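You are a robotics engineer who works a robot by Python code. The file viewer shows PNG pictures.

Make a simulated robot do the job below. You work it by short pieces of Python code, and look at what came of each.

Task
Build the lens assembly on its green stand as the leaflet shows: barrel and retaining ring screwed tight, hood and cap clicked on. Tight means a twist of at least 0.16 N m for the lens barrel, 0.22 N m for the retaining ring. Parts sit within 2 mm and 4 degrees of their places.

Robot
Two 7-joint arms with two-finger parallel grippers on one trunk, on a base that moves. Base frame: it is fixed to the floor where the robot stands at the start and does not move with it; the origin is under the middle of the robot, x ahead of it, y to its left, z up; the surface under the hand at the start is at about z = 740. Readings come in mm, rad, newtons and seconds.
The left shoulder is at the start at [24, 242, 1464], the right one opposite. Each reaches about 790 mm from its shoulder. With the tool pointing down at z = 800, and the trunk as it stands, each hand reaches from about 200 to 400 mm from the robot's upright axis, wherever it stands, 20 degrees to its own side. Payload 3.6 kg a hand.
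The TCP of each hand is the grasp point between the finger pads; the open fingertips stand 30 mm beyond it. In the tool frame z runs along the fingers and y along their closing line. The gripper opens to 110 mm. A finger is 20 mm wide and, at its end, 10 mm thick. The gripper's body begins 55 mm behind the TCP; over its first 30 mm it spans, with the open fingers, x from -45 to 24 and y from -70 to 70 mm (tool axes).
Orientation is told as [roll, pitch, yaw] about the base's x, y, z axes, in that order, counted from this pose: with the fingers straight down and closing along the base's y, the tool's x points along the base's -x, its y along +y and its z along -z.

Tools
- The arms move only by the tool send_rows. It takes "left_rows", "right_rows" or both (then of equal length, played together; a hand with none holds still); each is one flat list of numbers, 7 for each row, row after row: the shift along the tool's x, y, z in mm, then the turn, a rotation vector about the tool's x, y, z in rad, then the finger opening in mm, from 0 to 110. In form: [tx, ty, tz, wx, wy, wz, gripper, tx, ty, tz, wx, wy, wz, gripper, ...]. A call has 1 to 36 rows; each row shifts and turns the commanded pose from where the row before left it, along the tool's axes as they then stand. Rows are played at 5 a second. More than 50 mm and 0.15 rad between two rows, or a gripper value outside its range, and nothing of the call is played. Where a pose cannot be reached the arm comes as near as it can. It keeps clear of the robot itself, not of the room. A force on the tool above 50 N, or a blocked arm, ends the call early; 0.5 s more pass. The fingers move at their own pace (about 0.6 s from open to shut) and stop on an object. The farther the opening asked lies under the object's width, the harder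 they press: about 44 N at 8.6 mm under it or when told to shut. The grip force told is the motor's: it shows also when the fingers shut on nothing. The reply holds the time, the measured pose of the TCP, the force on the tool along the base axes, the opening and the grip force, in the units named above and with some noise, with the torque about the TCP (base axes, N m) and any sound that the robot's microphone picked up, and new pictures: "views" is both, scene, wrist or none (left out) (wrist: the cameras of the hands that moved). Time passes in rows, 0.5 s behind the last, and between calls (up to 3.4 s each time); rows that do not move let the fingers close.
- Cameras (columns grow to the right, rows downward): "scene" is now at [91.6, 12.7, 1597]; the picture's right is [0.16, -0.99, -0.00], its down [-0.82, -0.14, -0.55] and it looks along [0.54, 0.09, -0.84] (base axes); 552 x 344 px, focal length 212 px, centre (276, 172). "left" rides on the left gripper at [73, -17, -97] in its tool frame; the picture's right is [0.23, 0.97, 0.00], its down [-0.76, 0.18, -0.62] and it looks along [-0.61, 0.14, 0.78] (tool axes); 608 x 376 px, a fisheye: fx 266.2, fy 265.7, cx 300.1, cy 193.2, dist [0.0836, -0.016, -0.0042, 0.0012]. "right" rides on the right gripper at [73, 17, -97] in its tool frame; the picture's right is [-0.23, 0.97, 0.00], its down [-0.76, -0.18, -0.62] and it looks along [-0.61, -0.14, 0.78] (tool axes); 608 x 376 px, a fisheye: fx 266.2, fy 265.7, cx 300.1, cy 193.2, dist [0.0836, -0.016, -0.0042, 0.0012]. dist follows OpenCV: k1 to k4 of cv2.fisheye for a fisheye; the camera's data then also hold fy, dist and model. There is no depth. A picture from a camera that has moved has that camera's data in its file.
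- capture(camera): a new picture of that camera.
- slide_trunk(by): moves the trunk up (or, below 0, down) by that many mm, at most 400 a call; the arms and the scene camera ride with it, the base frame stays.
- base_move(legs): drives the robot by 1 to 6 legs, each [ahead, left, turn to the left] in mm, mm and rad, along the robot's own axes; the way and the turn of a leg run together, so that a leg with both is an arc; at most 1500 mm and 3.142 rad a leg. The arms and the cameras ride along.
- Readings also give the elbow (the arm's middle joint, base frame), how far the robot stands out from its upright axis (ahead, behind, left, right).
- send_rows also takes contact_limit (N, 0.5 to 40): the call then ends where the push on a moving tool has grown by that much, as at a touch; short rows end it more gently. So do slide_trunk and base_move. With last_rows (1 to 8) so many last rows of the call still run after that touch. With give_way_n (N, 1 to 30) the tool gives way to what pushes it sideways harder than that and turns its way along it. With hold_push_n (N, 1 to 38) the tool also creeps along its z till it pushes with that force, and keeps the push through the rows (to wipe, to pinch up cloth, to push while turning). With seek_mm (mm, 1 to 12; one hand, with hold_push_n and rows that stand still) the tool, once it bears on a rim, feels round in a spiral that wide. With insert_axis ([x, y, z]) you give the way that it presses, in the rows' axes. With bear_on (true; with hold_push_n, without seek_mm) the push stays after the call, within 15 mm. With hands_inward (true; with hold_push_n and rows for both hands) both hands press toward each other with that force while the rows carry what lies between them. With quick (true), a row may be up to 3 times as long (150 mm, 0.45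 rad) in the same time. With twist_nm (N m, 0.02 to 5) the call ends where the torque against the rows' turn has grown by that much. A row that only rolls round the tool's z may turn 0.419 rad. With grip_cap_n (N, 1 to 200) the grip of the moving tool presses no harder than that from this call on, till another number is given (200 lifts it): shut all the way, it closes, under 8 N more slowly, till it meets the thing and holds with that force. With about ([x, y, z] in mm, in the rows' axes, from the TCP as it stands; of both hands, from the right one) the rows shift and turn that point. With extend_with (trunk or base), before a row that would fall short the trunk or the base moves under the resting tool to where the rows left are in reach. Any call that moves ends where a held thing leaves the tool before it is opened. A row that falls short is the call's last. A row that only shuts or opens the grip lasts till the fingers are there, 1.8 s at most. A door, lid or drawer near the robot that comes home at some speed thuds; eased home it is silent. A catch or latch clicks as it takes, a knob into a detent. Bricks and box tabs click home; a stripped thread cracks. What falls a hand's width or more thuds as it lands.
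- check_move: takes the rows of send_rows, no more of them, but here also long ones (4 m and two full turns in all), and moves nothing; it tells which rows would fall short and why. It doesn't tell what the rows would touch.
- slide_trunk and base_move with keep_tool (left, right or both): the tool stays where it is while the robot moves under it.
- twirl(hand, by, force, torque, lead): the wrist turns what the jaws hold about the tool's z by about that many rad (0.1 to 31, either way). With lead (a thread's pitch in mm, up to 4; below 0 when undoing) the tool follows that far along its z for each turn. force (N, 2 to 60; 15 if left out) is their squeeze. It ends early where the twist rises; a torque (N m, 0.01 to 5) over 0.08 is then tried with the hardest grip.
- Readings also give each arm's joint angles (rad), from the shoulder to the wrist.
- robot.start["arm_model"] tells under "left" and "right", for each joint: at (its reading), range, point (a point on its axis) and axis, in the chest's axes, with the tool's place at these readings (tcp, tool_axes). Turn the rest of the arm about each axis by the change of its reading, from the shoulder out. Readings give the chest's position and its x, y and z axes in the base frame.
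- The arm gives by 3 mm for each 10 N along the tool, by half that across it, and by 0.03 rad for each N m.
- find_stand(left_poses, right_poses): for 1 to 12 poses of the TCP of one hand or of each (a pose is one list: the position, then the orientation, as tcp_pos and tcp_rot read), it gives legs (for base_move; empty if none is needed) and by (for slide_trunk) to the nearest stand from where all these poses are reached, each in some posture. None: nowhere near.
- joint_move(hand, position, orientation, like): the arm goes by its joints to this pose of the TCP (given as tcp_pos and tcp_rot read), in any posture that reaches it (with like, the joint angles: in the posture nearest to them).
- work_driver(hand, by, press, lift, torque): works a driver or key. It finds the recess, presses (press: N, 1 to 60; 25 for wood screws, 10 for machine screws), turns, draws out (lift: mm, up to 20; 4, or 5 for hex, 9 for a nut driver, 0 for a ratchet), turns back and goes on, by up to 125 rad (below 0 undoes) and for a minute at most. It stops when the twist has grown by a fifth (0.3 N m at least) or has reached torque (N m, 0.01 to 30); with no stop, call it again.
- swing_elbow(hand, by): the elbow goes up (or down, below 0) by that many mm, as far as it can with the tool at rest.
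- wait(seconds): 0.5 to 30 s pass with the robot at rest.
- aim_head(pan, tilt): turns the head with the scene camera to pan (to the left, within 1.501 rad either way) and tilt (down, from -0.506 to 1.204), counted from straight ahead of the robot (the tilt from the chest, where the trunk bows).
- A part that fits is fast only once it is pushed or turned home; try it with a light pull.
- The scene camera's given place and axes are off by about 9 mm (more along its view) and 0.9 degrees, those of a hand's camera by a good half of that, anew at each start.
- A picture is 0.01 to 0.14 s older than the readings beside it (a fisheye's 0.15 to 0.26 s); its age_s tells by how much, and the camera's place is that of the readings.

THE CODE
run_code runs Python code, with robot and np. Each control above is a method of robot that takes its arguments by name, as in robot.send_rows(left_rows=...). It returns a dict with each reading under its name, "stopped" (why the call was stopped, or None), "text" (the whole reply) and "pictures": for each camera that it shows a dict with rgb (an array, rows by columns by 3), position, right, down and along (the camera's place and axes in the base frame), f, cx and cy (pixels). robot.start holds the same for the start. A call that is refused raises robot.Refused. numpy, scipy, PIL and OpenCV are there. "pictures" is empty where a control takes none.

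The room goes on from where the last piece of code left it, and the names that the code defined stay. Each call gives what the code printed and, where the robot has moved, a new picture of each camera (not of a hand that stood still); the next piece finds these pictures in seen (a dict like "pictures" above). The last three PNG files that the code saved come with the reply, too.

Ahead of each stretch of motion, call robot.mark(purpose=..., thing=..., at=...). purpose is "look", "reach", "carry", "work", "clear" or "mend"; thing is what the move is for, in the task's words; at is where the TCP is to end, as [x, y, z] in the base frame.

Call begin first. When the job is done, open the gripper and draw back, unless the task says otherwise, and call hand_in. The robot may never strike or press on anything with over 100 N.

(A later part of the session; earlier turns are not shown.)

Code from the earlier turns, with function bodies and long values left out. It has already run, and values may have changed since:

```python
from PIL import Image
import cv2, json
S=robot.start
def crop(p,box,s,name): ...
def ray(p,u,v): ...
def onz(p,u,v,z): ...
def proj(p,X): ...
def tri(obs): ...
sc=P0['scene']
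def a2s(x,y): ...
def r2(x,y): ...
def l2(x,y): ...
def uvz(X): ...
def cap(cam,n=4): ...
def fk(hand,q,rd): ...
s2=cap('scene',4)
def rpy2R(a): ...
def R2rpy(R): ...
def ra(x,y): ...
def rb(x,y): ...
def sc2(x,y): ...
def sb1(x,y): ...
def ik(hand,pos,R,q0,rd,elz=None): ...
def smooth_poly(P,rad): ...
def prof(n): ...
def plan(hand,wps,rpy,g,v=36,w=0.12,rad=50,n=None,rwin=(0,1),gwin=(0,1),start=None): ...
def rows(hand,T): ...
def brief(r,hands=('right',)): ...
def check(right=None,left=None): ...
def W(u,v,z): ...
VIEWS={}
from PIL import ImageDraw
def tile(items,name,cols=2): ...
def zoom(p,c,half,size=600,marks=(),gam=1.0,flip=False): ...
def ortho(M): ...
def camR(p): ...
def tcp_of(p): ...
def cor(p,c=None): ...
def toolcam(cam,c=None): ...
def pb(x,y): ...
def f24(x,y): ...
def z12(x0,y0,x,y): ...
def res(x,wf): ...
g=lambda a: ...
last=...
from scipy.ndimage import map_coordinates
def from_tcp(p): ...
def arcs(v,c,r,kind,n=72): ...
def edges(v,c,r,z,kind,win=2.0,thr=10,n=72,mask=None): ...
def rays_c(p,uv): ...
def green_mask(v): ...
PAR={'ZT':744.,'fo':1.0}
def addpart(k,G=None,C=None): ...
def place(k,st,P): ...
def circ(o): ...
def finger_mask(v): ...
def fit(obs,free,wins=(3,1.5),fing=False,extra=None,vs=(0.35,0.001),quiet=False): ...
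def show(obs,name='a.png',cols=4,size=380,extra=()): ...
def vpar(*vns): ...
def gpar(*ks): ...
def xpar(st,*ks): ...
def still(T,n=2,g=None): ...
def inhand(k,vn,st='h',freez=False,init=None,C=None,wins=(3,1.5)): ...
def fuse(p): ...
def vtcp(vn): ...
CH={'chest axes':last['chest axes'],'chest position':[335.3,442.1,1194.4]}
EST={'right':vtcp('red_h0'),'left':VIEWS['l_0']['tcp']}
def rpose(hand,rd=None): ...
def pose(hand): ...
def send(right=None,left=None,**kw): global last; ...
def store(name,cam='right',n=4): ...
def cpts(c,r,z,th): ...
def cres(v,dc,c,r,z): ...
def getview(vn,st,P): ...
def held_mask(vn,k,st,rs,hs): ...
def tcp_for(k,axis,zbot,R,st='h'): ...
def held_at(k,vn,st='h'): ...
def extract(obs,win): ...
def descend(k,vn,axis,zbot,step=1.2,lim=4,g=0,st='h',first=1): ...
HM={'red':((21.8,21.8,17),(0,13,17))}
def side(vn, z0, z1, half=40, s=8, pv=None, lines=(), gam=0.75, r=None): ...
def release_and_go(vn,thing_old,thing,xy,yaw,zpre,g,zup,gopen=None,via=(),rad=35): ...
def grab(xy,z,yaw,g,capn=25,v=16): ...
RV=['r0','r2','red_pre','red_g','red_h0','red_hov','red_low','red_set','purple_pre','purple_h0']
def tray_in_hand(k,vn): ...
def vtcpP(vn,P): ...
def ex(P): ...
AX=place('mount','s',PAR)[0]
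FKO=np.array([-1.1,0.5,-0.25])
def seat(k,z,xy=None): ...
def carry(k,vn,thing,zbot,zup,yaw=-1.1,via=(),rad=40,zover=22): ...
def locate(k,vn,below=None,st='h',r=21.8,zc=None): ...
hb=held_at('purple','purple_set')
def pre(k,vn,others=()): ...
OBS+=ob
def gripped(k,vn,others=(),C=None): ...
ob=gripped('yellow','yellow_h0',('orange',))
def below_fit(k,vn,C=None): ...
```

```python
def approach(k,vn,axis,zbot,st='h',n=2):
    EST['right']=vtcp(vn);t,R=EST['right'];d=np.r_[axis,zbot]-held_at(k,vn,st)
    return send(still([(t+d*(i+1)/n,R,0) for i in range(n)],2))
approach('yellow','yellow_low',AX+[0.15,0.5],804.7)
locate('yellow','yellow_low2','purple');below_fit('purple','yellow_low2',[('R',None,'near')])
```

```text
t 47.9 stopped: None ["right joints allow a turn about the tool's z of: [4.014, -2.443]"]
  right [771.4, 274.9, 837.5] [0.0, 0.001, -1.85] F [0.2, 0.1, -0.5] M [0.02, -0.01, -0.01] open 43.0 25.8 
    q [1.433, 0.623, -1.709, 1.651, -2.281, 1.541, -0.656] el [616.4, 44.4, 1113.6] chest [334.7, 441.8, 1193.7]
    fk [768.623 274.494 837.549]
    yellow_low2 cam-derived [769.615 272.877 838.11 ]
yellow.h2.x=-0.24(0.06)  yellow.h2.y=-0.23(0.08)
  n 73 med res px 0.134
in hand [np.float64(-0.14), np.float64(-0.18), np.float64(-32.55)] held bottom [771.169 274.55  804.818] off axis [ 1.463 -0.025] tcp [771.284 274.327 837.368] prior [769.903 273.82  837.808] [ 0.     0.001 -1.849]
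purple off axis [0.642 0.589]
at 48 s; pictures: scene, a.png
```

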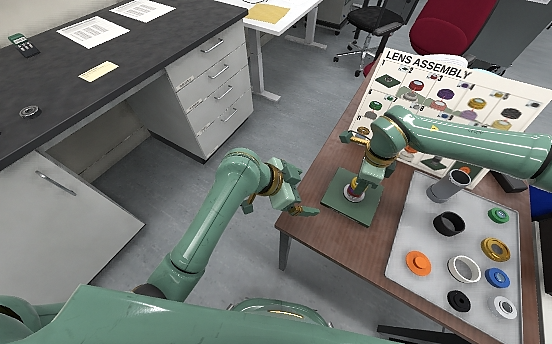

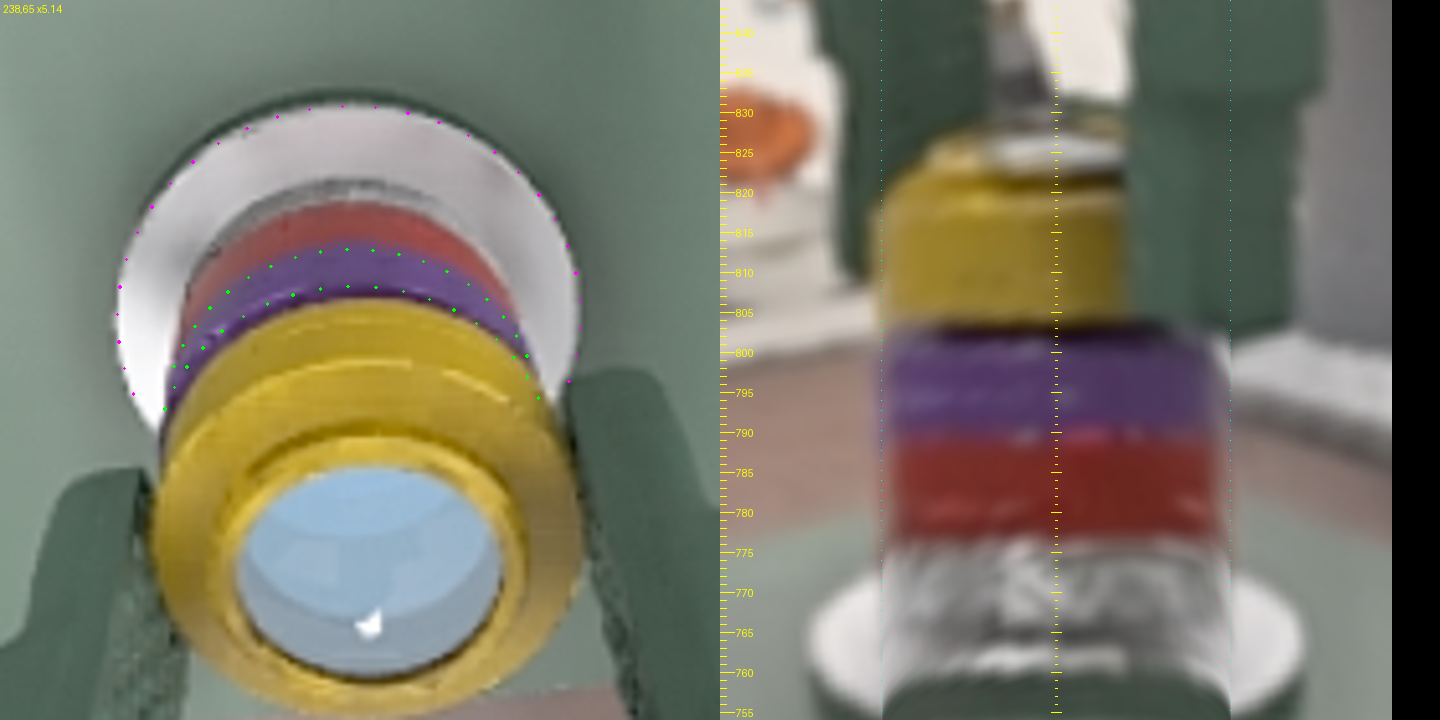

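```python
last=robot.wait(seconds=0.6);brief(last);print(fk('right',last['right_joint angles'],CH)[0])
locate('yellow','yellow_low3','purple');below_fit('purple','yellow_low3',[('R',None,'near')])
```

```text
t 48.5 stopped: None []
  right [771.5, 274.8, 837.7] [0.0, 0.001, -1.85] F [0.1, -0.4, -1.2] M [0.05, 0.03, -0.01] open 43.0 25.6 
    q [1.435, 0.623, -1.709, 1.651, -2.281, 1.541, -0.656] el [616.4, 44.4, 1113.6] chest [334.7, 441.9, 1193.7]
[769.331 274.499 838.375]
    yellow_low3 cam-derived [769.691 272.766 838.227]
yellow.h2.x=-0.23(0.06)  yellow.h2.y=-0.19(0.08)
  n 73 med res px 0.146
in hand [np.float64(-0.14), np.float64(-0.18), np.float64(-32.55)] held bottom [770.773 274.27  805.502] off axis [ 1.067 -0.305] tcp [770.889 274.048 838.052] prior [770.099 273.653 838.277] [ 0.     0.001 -1.85 ]
purple off axis [0.793 0.382]
at 48 s; pictures: scene, a.png
```

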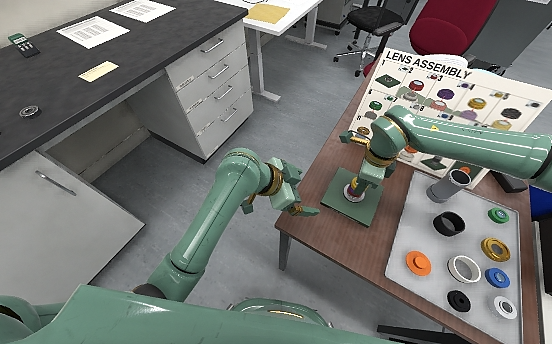

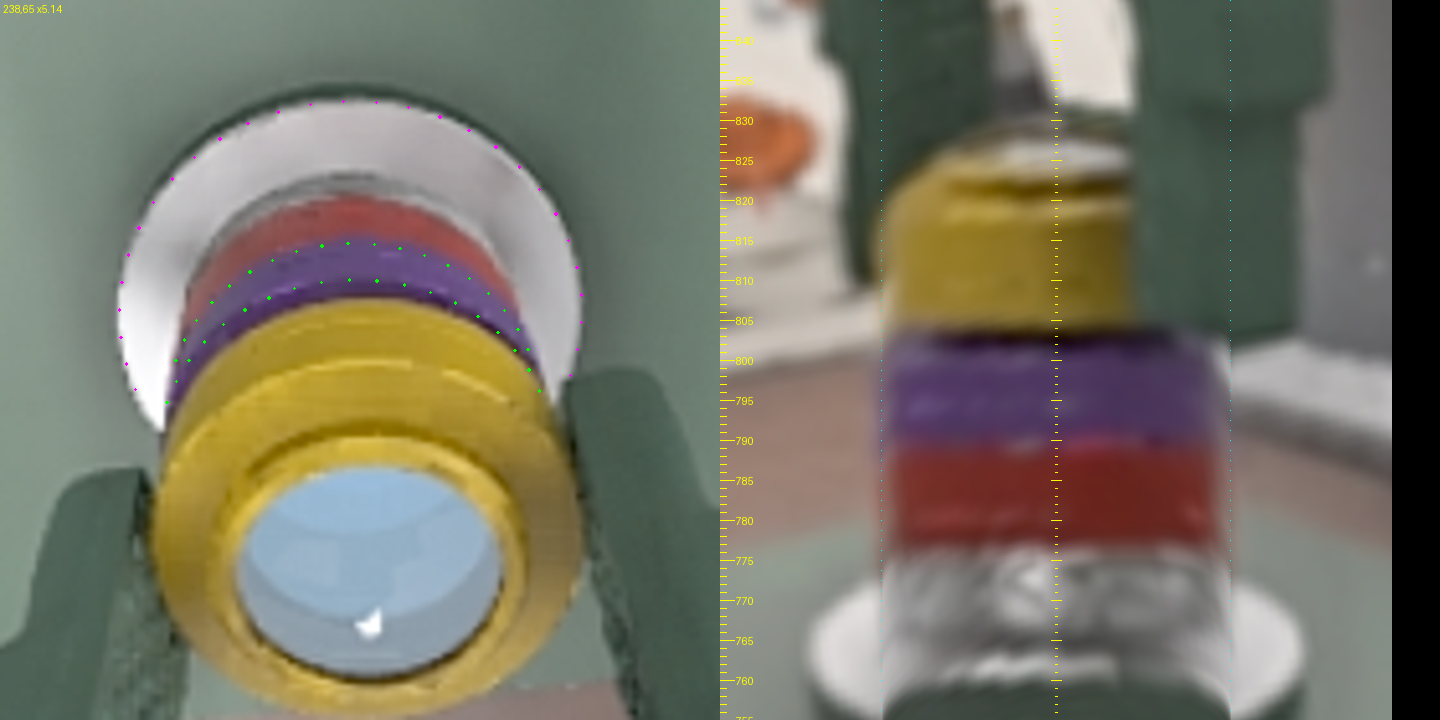

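```python
descend('yellow','yellow_low3',AX+[0.25,0.25],797.3,step=2.0,lim=5,first=0)
locate('yellow','yellow_set','purple');below_fit('purple','yellow_set',[('R',None,'near')])
```

```text
t 50.1 stopped: stopped in row 5 (right hand): the force on the tool changed by as much as was asked; the commanded pose now lies on the row's line, as far along as the tool got ["right joints allow a turn about the tool's z of: [4.014, -2.443]", "stopped in row 5 (right hand): the force on the tool changed by as much as was asked; the commanded pose now lies on the row's line, as far along as the tool got"]
  right [769.9, 275.3, 834.4] [0.0, 0.001, -1.85] F [0.0, 0.0, -0.6] M [-0.02, 0.0, 0.02] open 43.0 26.3 
    q [1.426, 0.618, -1.71, 1.646, -2.285, 1.534, -0.651] el [617.6, 43.7, 1111.9] chest [334.6, 441.9, 1193.7]
    fk [768.349 275.918 834.144]
    yellow_set cam-derived [769.893 276.85  833.783]
yellow.h2.x=-0.18(0.06)  yellow.h2.y=-0.15(0.08)
  n 72 med res px 0.163
in hand [np.float64(-0.14), np.float64(-0.18), np.float64(-32.55)] held bottom [770.304 275.472 801.456] off axis [0.598 0.897] tcp [770.456 275.255 834.006] prior [769.697 275.869 834.191] [-0.001  0.001 -1.85 ]
purple off axis [0.288 0.725]
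at 50 s; pictures: scene, right, a.png
```

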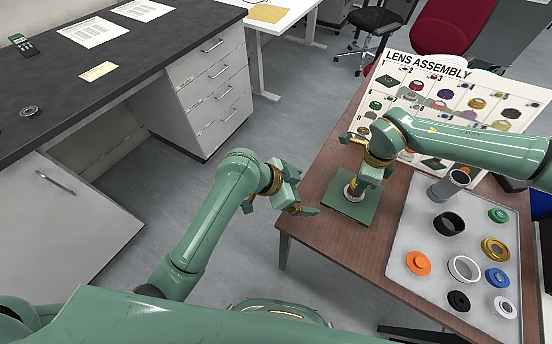

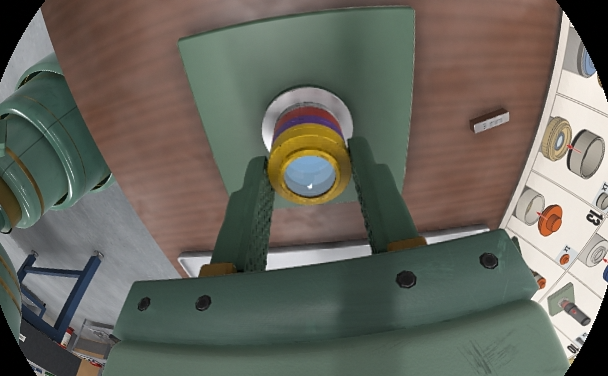

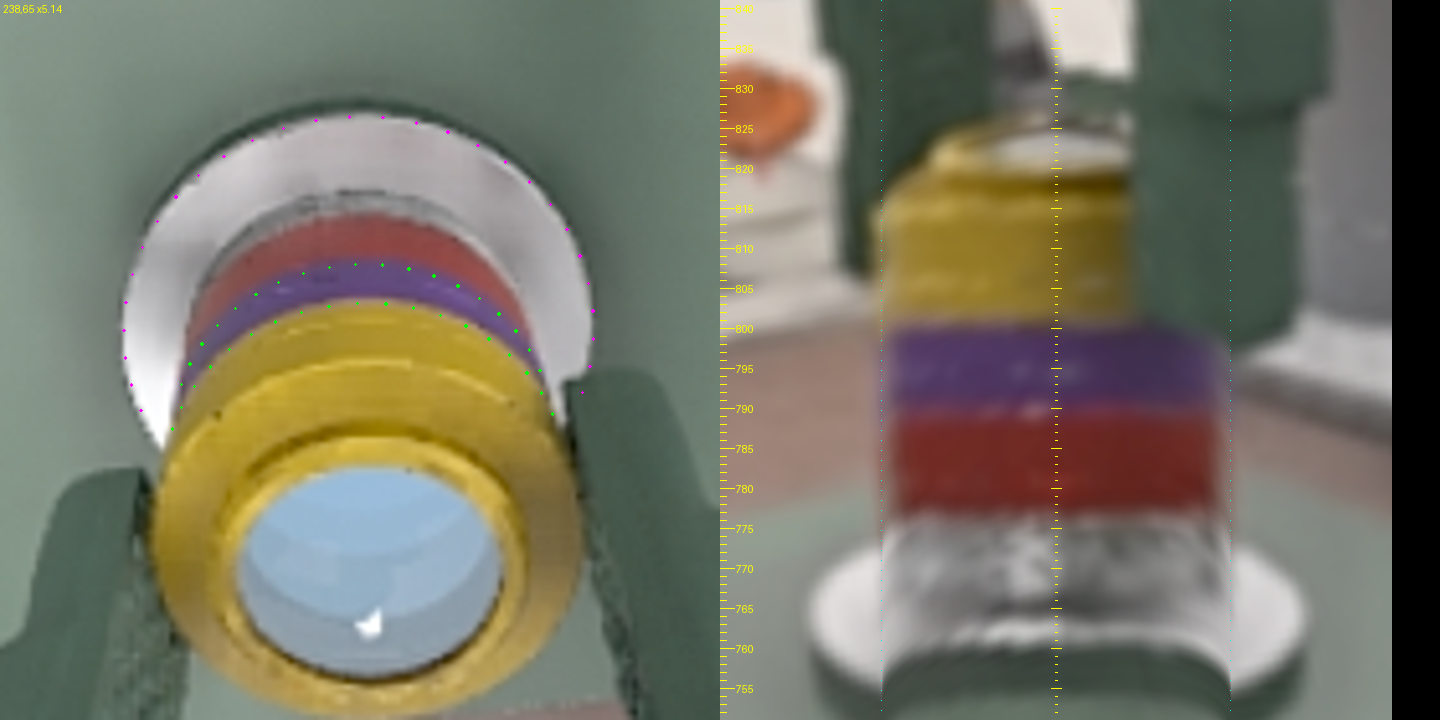

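```python
descend('yellow','yellow_set',AX+[0.4,0.6],798.6,step=1.5,lim=12,first=0)
locate('yellow','yellow_set','purple');below_fit('purple','yellow_set',[('R',None,'near')])
```

```text
t 51.0 stopped: None ["right joints allow a turn about the tool's z of: [4.014, -2.443]"]
  right [769.6, 275.2, 834.1] [0.0, 0.001, -1.852] F [-0.1, -0.1, 3.6] M [-0.02, 0.01, 0.02] open 43.0 26.0 
    q [1.426, 0.618, -1.71, 1.644, -2.285, 1.534, -0.651] el [617.6, 43.7, 1111.9] chest [334.3, 441.9, 1193.8]
    fk [768.84  275.438 834.015]
    yellow_set cam-derived [769.668 276.777 833.574]
yellow.h2.x=-0.18(0.06)  yellow.h2.y=-0.16(0.08)
  n 75 med res px 0.189
in hand [np.float64(-0.14), np.float64(-0.18), np.float64(-32.55)] held bottom [769.782 275.334 801.259] off axis [0.076 0.76 ] tcp [769.937 275.108 833.809] prior [769.847 275.582 833.67 ] [-0.001  0.001 -1.851]
purple off axis [0.314 0.487]
at 51 s; pictures: scene, a.png
```

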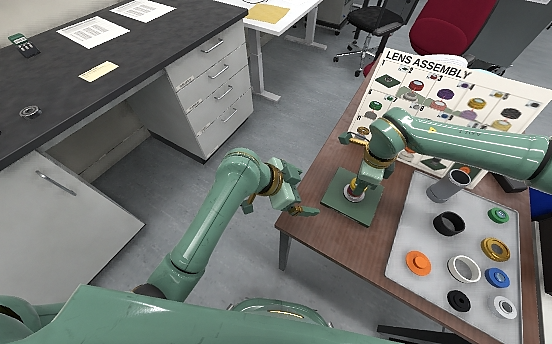

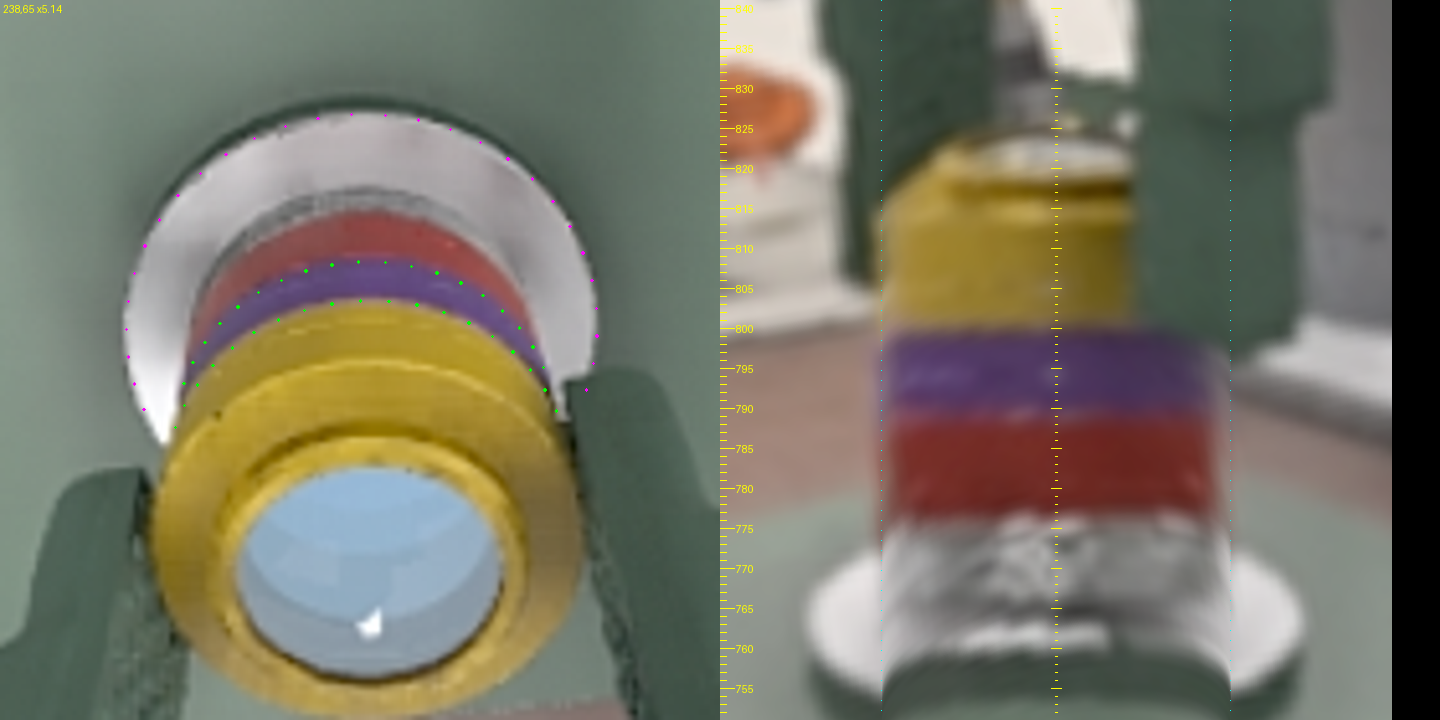

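```python
hb=held_at('yellow','yellow_set');seat('yellow',800.1,hb[:2])
release_and_go('yellow_set','yellow lens element','black aperture disc',place('black','t',PAR)[0],-0.7,806,58,862)
ob=pre('black','black_pre',('white','orange'));OBS+=ob;RV.append('black_pre')
show(ob[:1],cols=2,size=640,extra=[side('l_black_pre',760,840,pv='l_0',lines=(21.8,),r=21.8,s=8,half=40)])
```

```text
t 56.0 stopped: None ["right joints allow a turn about the tool's z of: [4.887, -1.047]"]
  right [528.5, 41.3, 804.2] [0.002, -0.007, -0.7] F [-1.2, 0.9, 0.2] M [-0.02, 0.02, -0.01] open 58.0 0.2 
    q [1.381, 1.623, -2.089, 2.279, -2.505, 1.114, -1.873] el [364.6, -113.2, 1176.5] chest [334.5, 441.7, 1193.7]
    fk [527.128  42.299 803.973]
    black_pre cam-derived [528.175  41.575 802.525]
black_pre:0=0.26(0.12)  black_pre:1=0.06(0.13)  black_pre:2=-0.46(0.16)  black_pre:3=0.0003(0.0013)  black_pre:4=0.0004(0.0014)  black_pre:5=0.0001(0.0010)
  n 145 med res px 0.146
tcp [528.482  41.417 803.488] [ 0.001 -0.006 -0.701] part in hand frame [  0.145  -1.382 -61.458]
at 56 s; pictures: scene, right, a.png
```

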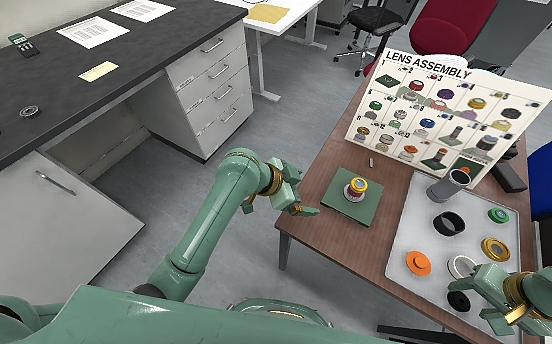

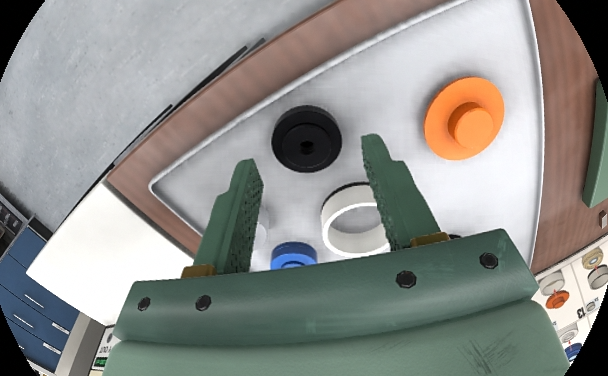

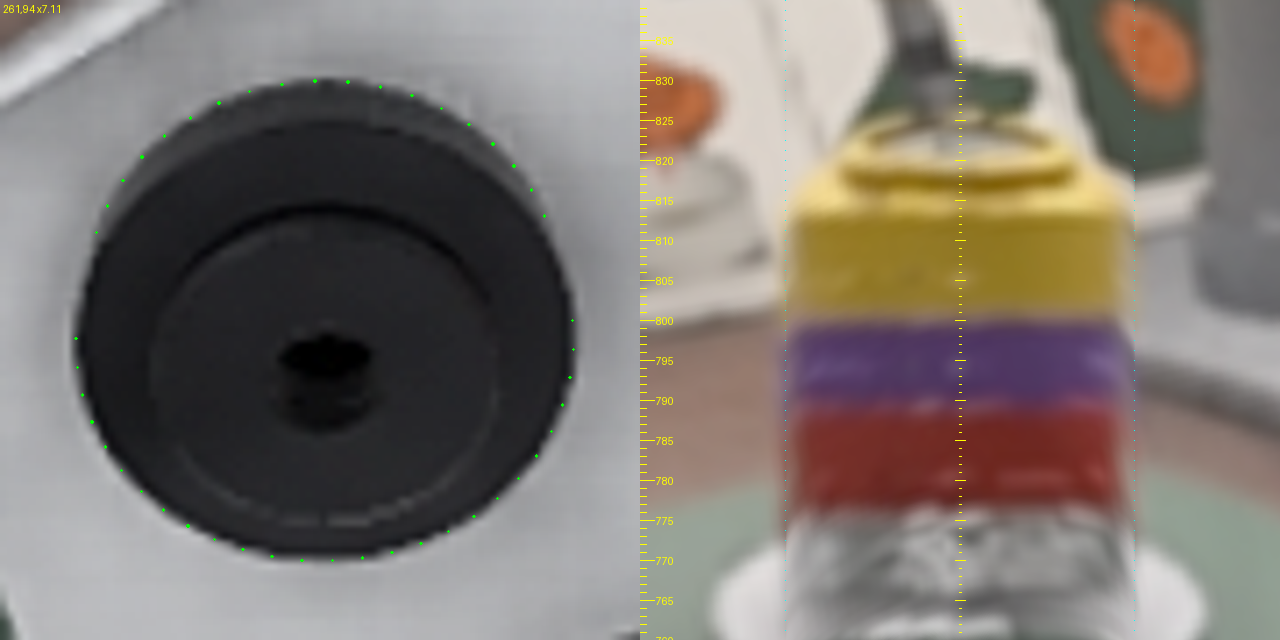

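```python
grab(place('black','t',PAR)[0],774.8,-0.7,58)
ob=gripped('black','black_h0',('orange',))
```

```text
t 58.5 stopped: None ["right joints allow a turn about the tool's z of: [4.712, -1.222]"]
  right [527.3, 38.0, 775.8] [-0.005, 0.003, -0.702] F [0.7, -0.6, 0.7] M [0.02, 0.02, 0.01] open 42.7 26.3 
    q [1.328, 1.548, -2.121, 2.194, -2.513, 1.018, -1.801] el [384.6, -107.4, 1163.9] chest [334.5, 441.8, 1193.7]
    fk [526.093  39.483 775.14 ]
    black_h0 cam-derived [526.963  40.424 774.661]
expected [ -0.52    0.839 -33.132] tcp [528.121  39.179 775.165] prior [527.221  39.477 775.127]
black.h2.x=-0.87(0.18)  black.h2.y=-0.10(0.09)  black.h2.z=-32.30(0.29)
  n 51 med res px 0.09
black.h.x=-0.56(0.07)  black.h.y=-0.12(0.10)
  n 51 med res px 0.182
at 59 s; pictures: scene, right, a.png
```

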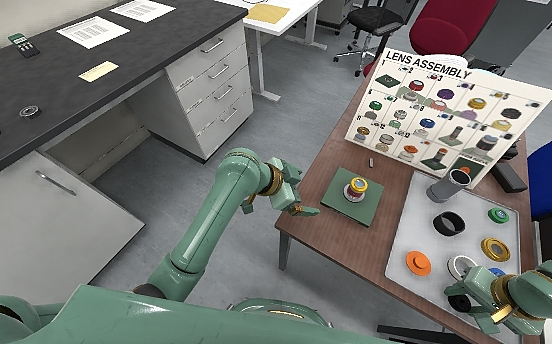

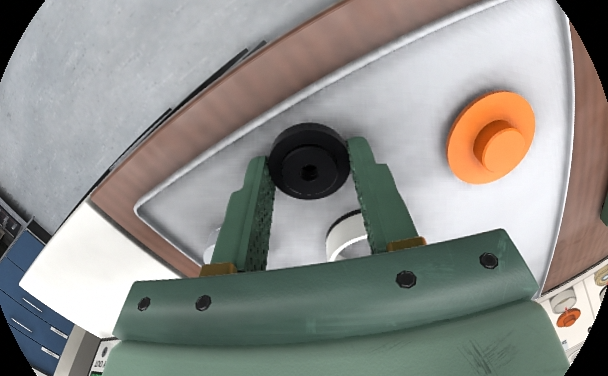

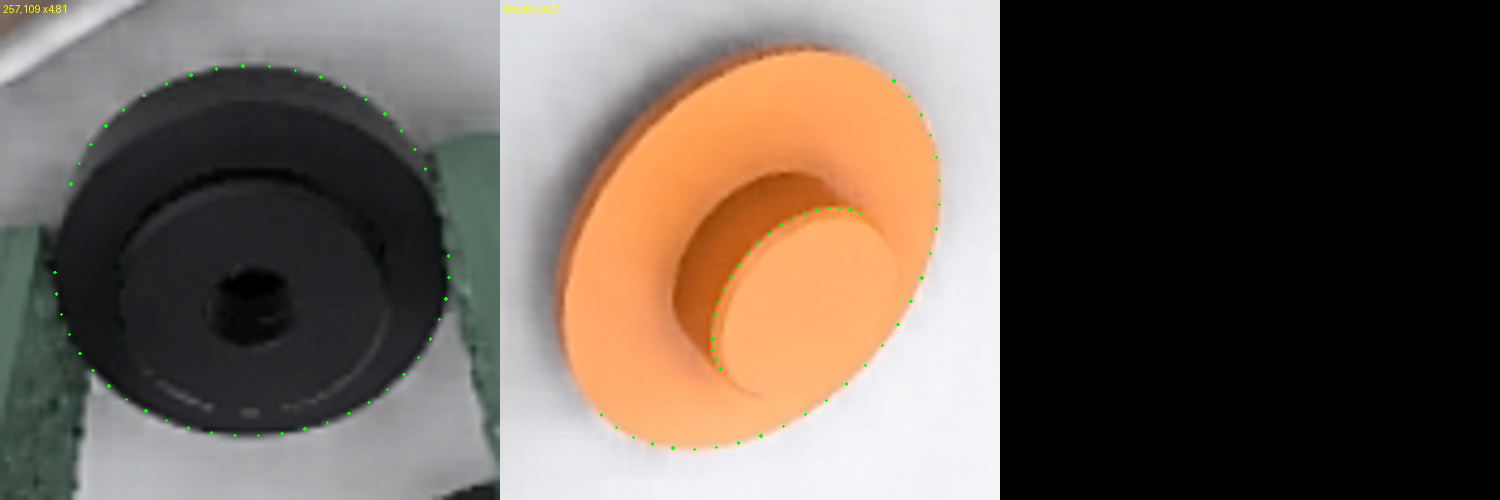

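```python
HM['black']=((21.8,21.8,14),(0,10,13))
inhand('black','black_h0',init=[-0.4,-0.1,-33.2])
carry('black','black_h0','black aperture disc',822,830,yaw=-0.7,zover=28)
locate('black','black_low','yellow');below_fit('yellow','black_low');below_fit('purple','black_low',[('R',None,'near')]);below_fit('red','black_low',[('R',None,'near')])
```

```text
black.h.x=-0.37(0.09)  black.h.y=-0.11(0.12)
  n 51 med res px 0.314
t 62.4 stopped: None ["right joints allow a turn about the tool's z of: [5.236, -1.396]"]
  right [769.1, 273.8, 857.8] [0.005, 0.002, -0.696] F [-0.3, 0.3, -0.2] M [0.02, 0.02, 0.06] open 42.7 26.5 
    q [1.536, 0.637, -1.787, 1.698, -2.199, 1.506, -1.773] el [621.4, 39.5, 1140.0] chest [335.5, 442.1, 1193.7]
    fk [767.536 273.82  859.049]
    black_low cam-derived [768.536 272.838 856.123]
black.h2.x=-0.37(0.08)  black.h2.y=-0.18(0.11)
  n 50 med res px 0.234
in hand [np.float64(-0.37), np.float64(-0.11), -33.2] held bottom [767.26  273.666 824.974] off axis [-2.446 -0.908] tcp [767.562 273.322 858.173] prior [768.812 273.335 857.618] [ 0.005  0.003 -0.695]
yellow off axis [0.228 0.299]
purple off axis [0.234 0.375]
red off axis [-0.064  1.007]
at 62 s; pictures: scene, right, a.png
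```

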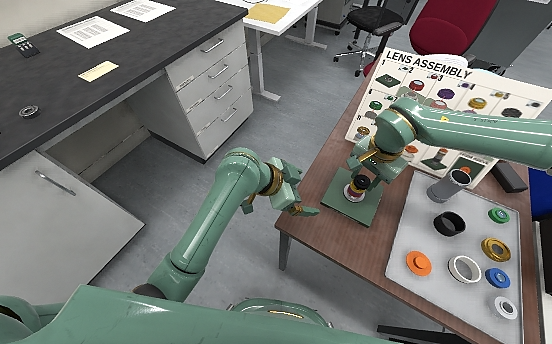

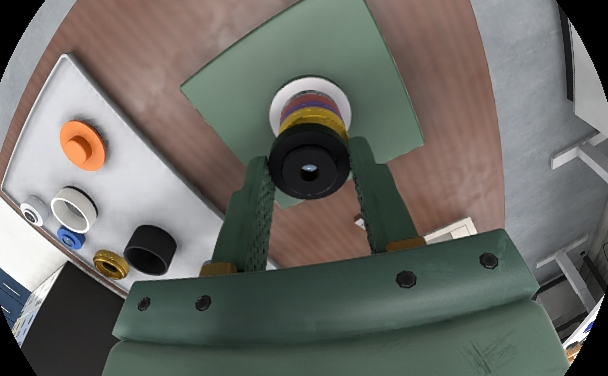

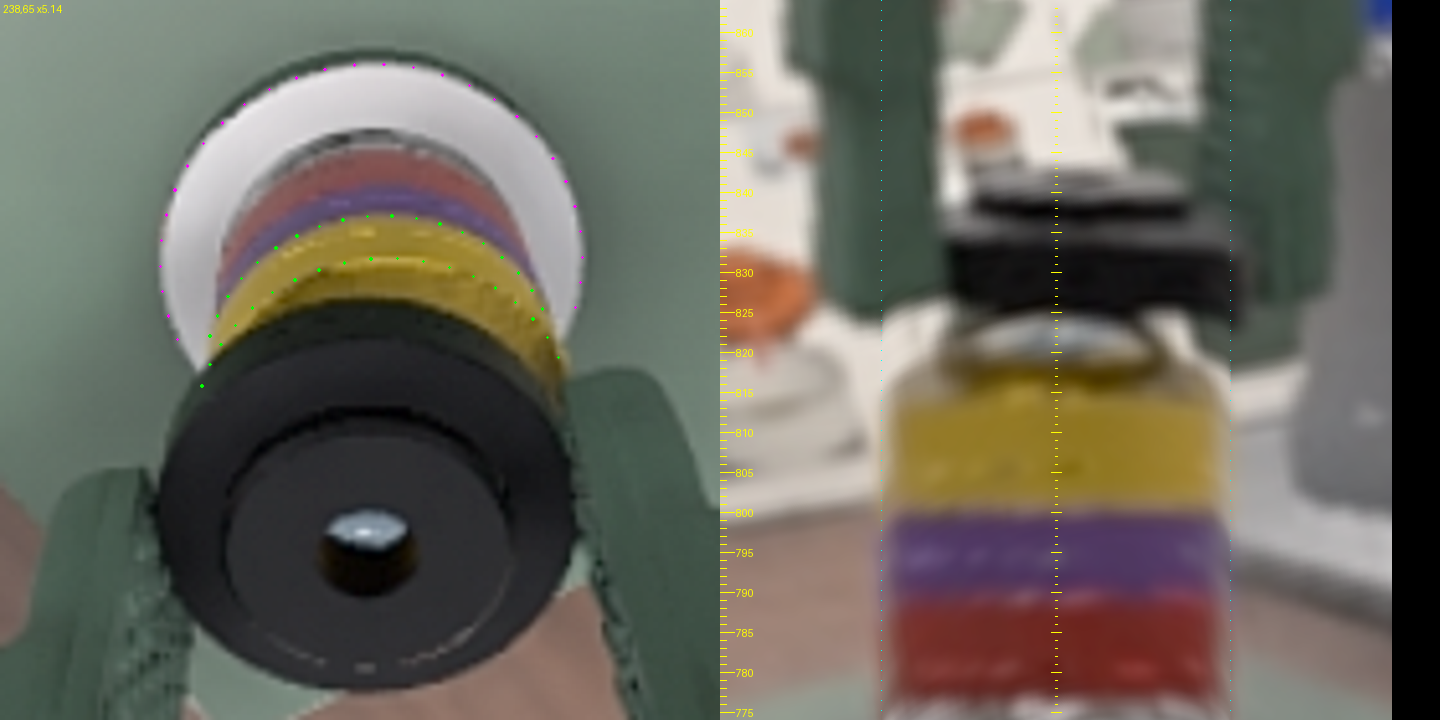

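```python
def approach(k,vn,axis,zbot,st='h',n=2):
    EST['right']=vtcp(vn);t,R=EST['right'];d=np.r_[axis,zbot]-held_at(k,vn,st)
    return send(still([(t+d*(i+1)/n,R,0) for i in range(n)],4))
approach('black','black_low',AX+[0.1,0.2],819.0)
locate('black','black_low2','yellow');below_fit('yellow','black_low2',[('R',None,'near')])
```

```text
t 63.7 stopped: None ["right joints allow a turn about the tool's z of: [5.236, -1.396]"]
  right [770.3, 275.7, 850.9] [0.005, 0.002, -0.696] F [0.4, 0.4, -0.1] M [0.02, 0.0, 0.0] open 42.7 25.4 
    q [1.522, 0.625, -1.789, 1.677, -2.203, 1.494, -1.772] el [622.2, 40.8, 1136.8] chest [335.4, 442.1, 1193.8]
    fk [769.35  275.189 851.909]
    black_low2 cam-derived [770.131 276.853 850.311]
black.h2.x=-0.58(0.10)  black.h2.y=0.03(0.12)
  n 51 med res px 0.346
in hand [np.float64(-0.37), np.float64(-0.11), -33.2] held bottom [769.656 275.872 818.027] off axis [-0.05   1.297] tcp [769.963 275.538 851.227] prior [770.289 275.494 851.408] [ 0.005  0.002 -0.694]
yellow off axis [0.279 0.49 ]
at 64 s; pictures: scene, right, a.png
```

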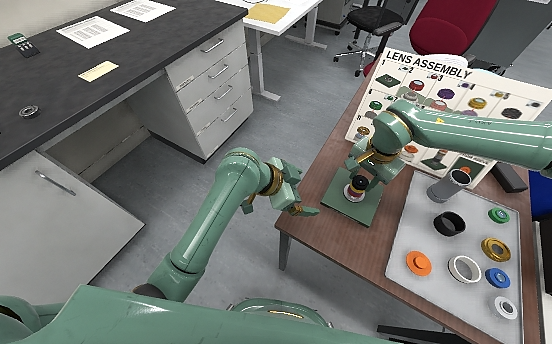

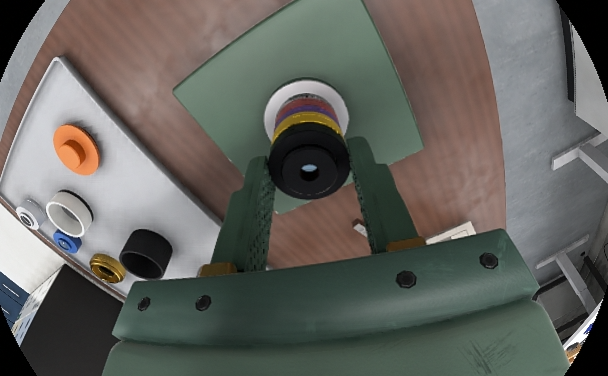

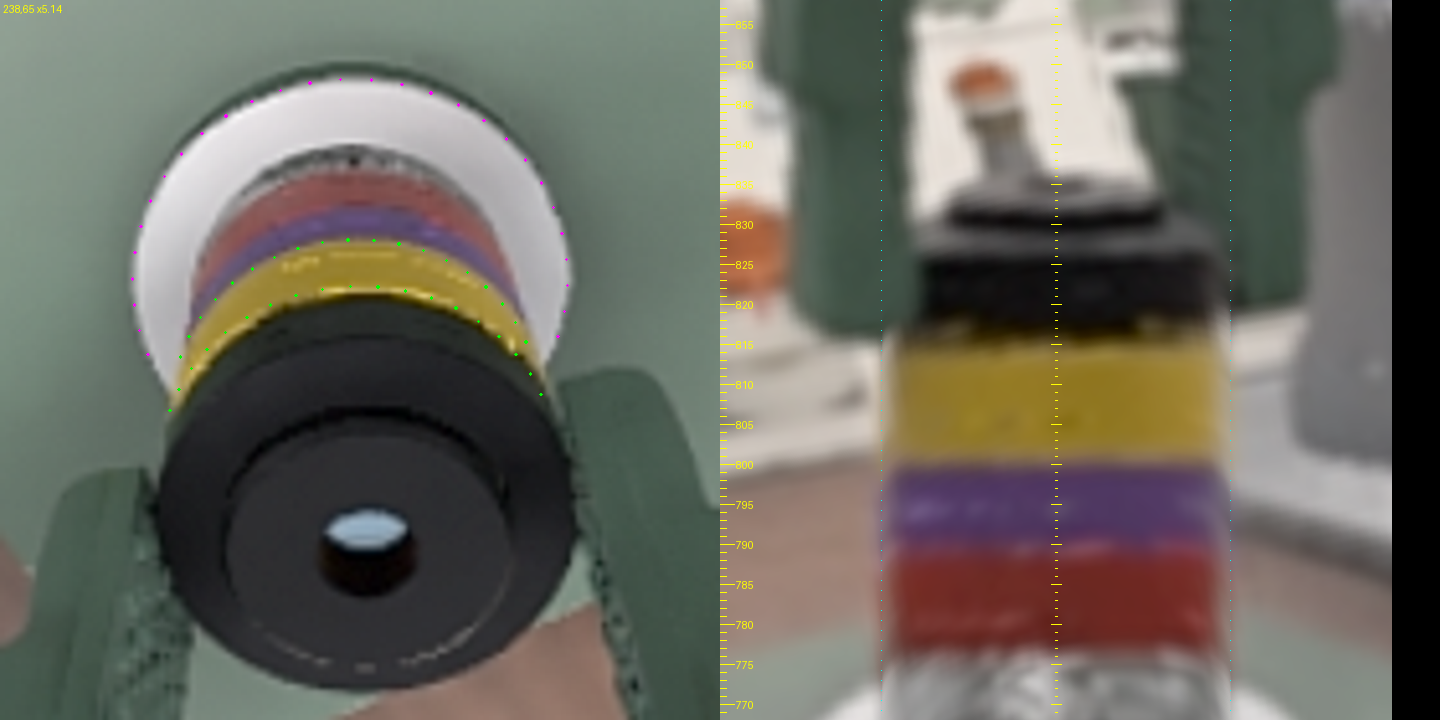

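```python
descend('black','black_low2',AX+[0.15,0.2],811.3,step=1.8,lim=11,first=0)
locate('black','black_set','yellow');below_fit('yellow','black_set',[('R',None,'near')])
```

```text
t 65.4 stopped: stopped in row 6 (right hand): the force on the tool changed by as much as was asked; the commanded pose now lies on the row's line, as far along as the tool got ["right joints allow a turn about the tool's z of: [5.236, -1.396]", "stopped in row 6 (right hand): the force on the tool changed by as much as was asked; the commanded pose now lies on the row's line, as far along as the tool got"]
  right [772.1, 274.4, 848.5] [0.004, -0.002, -0.693] F [0.5, -0.2, 1.1] M [-0.01, 0.02, 0.01] open 42.7 25.5 
    q [1.518, 0.621, -1.792, 1.669, -2.204, 1.491, -1.773] el [623.6, 45.6, 1130.7] chest [335.2, 442.2, 1193.7]
    fk [769.746 274.851 849.055]
    black_set cam-derived [770.638 274.264 847.105]
black.h2.x=-0.27(0.07)  black.h2.y=-0.22(0.11)
  n 52 med res px 0.19
in hand [np.float64(-0.37), np.float64(-0.11), -33.2] held bottom [770.332 274.697 815.097] off axis [0.626 0.122] tcp [770.593 274.47  848.297] prior [771.055 274.333 848.393] [ 0.003 -0.001 -0.694]
yellow off axis [ 0.357 -0.265]
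at 65 s; pictures: scene, right, a.png
```

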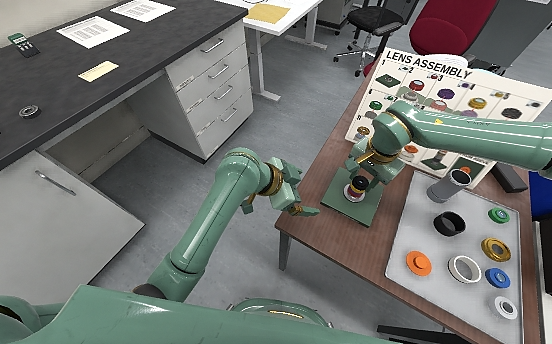

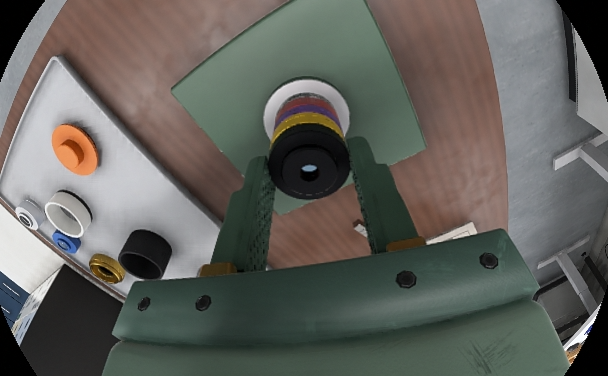

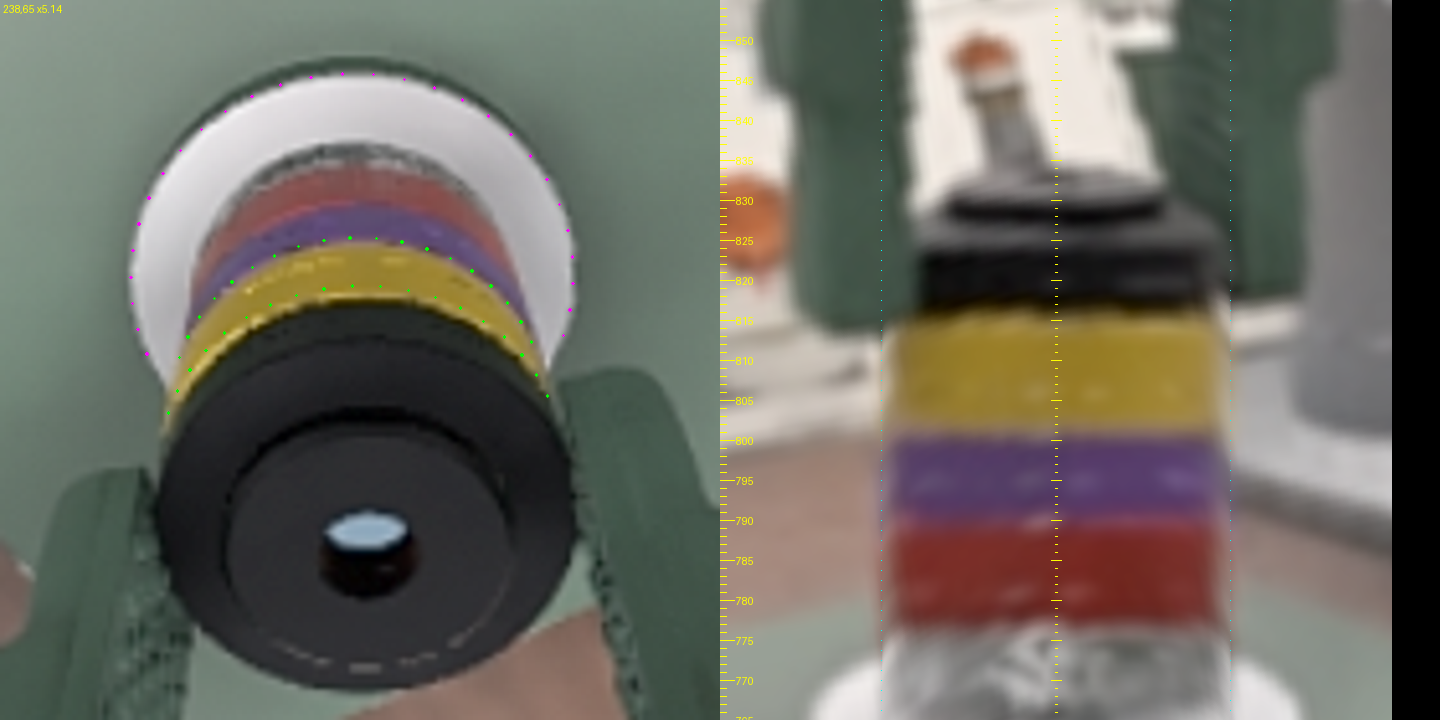

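```python
import matplotlib
matplotlib.use('Agg');import matplotlib.pyplot as plt
def lshift(vn,ref='l_0'):
    a=cv2.cvtColor(VIEWS[ref]['rgb'],cv2.COLOR_RGB2GRAY).astype(np.float32);b=cv2.cvtColor(VIEWS[vn]['rgb'],cv2.COLOR_RGB2GRAY).astype(np.float32)
    hp=lambda x:x-cv2.GaussianBlur(x,(0,0),3)
    a,b=hp(a)[55:122,195:375],hp(b)[55:122,195:375]
    _,Wm=cv2.findTransformECC(a,b,np.eye(2,3,dtype=np.float32),cv2.MOTION_TRANSLATION,(3,100,1e-6),None,1);return Wm[:,2]
def lprof(vn,z,r=21.8,a=(-6,6),ref='l_0'):
    v=getview(ref,'s',PAR);d=v['position'][:2]-AX;d/=np.linalg.norm(d);e=np.array([-d[1],d[0]]);A,Z=np.meshgrid(np.linspace(*a,13),z);Dp=np.sqrt(r*r-A*A)
    uv=proj(v,np.stack([AX[0]+A*e[0]+Dp*d[0],AX[1]+A*e[1]+Dp*d[1],Z],-1).reshape(-1,3))+lshift(vn,ref)
    im=VIEWS[vn]['rgb'].astype(float)@[.299,.587,.114];return map_coordinates(im,[uv[:,1],uv[:,0]],order=3).reshape(A.shape).mean(1)
def plotprof(names,z0,z1,name='b.png',**kw):
    z=np.arange(z0,z1,0.2);plt.figure(figsize=(14,6))
    for n in names: plt.plot(z,lprof(n,z,**kw),label=n+str(lshift(n,kw.get('ref','l_0')).round(2)))
    plt.xticks(np.arange(z0,z1,2));plt.grid();plt.legend();plt.tight_layout();plt.savefig(name);plt.close()
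plotprof(['l_black_pre','l_black_low','l_black_low2','l_black_set'],772,846)
```

```text
Traceback (most recent call last):
  File "code48", line 2, in <module>
    import matplotlib
ModuleNotFoundError: No module named 'matplotlib'
at 65 s; pictures: none, as the robot has not moved
```

```python
def lshift(vn,ref='l_0'):
    a=cv2.cvtColor(VIEWS[ref]['rgb'],cv2.COLOR_RGB2GRAY).astype(np.float32);b=cv2.cvtColor(VIEWS[vn]['rgb'],cv2.COLOR_RGB2GRAY).astype(np.float32)
    hp=lambda x:x-cv2.GaussianBlur(x,(0,0),3)
    a,b=hp(a)[55:122,195:375].copy(),hp(b)[55:122,195:375].copy()
    _,Wm=cv2.findTransformECC(a,b,np.eye(2,3,dtype=np.float32),cv2.MOTION_TRANSLATION,(3,100,1e-6),None,1);return Wm[:,2]
def lprof(vn,z,r=21.8,a=(-6,6),ref='l_0'):
    v=getview(ref,'s',PAR);d=v['position'][:2]-AX;d/=np.linalg.norm(d);e=np.array([-d[1],d[0]]);A,Z=np.meshgrid(np.linspace(*a,13),z);Dp=np.sqrt(r*r-A*A)
    uv=proj(v,np.stack([AX[0]+A*e[0]+Dp*d[0],AX[1]+A*e[1]+Dp*d[1],Z],-1).reshape(-1,3))+lshift(vn,ref)
    im=VIEWS[vn]['rgb'].astype(float)@[.299,.587,.114];return map_coordinates(im,[uv[:,1],uv[:,0]],order=3).reshape(A.shape).mean(1)
def plotprof(names,z0,z1,name='b.png',**kw):
    z=np.arange(z0,z1,0.2);im=Image.new('RGB',(1500,600),'white');d=ImageDraw.Draw(im);sx=1500/(z1-z0)
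    for zz in range(z0,z1):
        d.line(((zz-z0)*sx,0,(zz-z0)*sx,600),fill=(200,200,200) if zz%2==0 else (238,238,238))
        if zz%2==0: d.text(((zz-z0)*sx-8,585),str(zz),fill='black')
    for i,(n,c) in enumerate(zip(names,['red','blue','green','black','orange'])):
        d.line([((a-z0)*sx,580-2.3*b) for a,b in zip(z,lprof(n,z,**kw))],fill=c,width=2);d.text((5,5+12*i),n+str(lshift(n,kw.get('ref','l_0')).round(2)),fill=c)
    im.save(name)
plotprof(['l_black_pre','l_black_low','l_black_low2','l_black_set'],772,846)
```

```text
at 65 s; pictures: b.png
```

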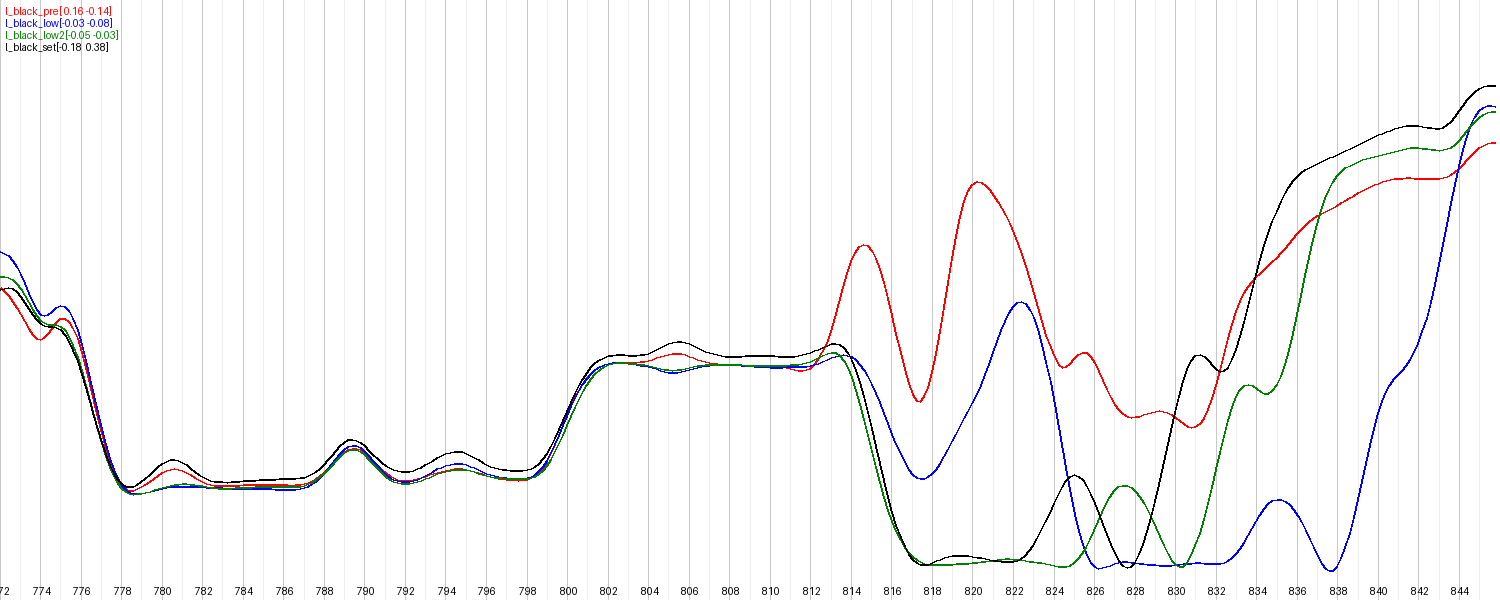

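```python
v=getview('r2','t',PAR);v2=getview('red_pre','t',PAR)
for (a,b) in ((55,590),(212,1040)): print(uvz(onz(v,*ra(a,b),740)))
for (a,b) in ((262,384),(497,508)): print(uvz(onz(v2,*f24(a,b),740)))
s4=store('s4','scene');its=[]
for sv,q,ch in ((s2,[1.923, 0.665, -1.733, 2.142, -1.984, 1.751, -2.225],CH),(s4,last['right_joint angles'],CH),(sc,S['right_joint angles'],S)):
    t,R,pts=fk('right',q,ch);cv=cor(sv);w=pts[5];d=w-cv['position'];d/=np.linalg.norm(d);e1=np.cross(d,[0,0,1]);e1/=np.linalg.norm(e1);e2=np.cross(d,e1)
    th=np.linspace(0,6.28,60);mk=[(proj(cv,w+rr*(np.outer(np.cos(th),e1)+np.outer(np.sin(th),e2))),c) for rr,c in((1,'red'),(50,'yellow'),(75,'red'))]
    its.append(zoom(cv,proj(cv,w)[0],75,500,mk))
tile(its,'a.png',3)
crop(VIEWS['l_0'],(60,120,200,260),6,'b.png')
```

```text
[606.  44. 740.]
[804.  40. 740.]
[605.  43. 740.]
[736.  40. 740.]
at 65 s; pictures: a.png, b.png
```

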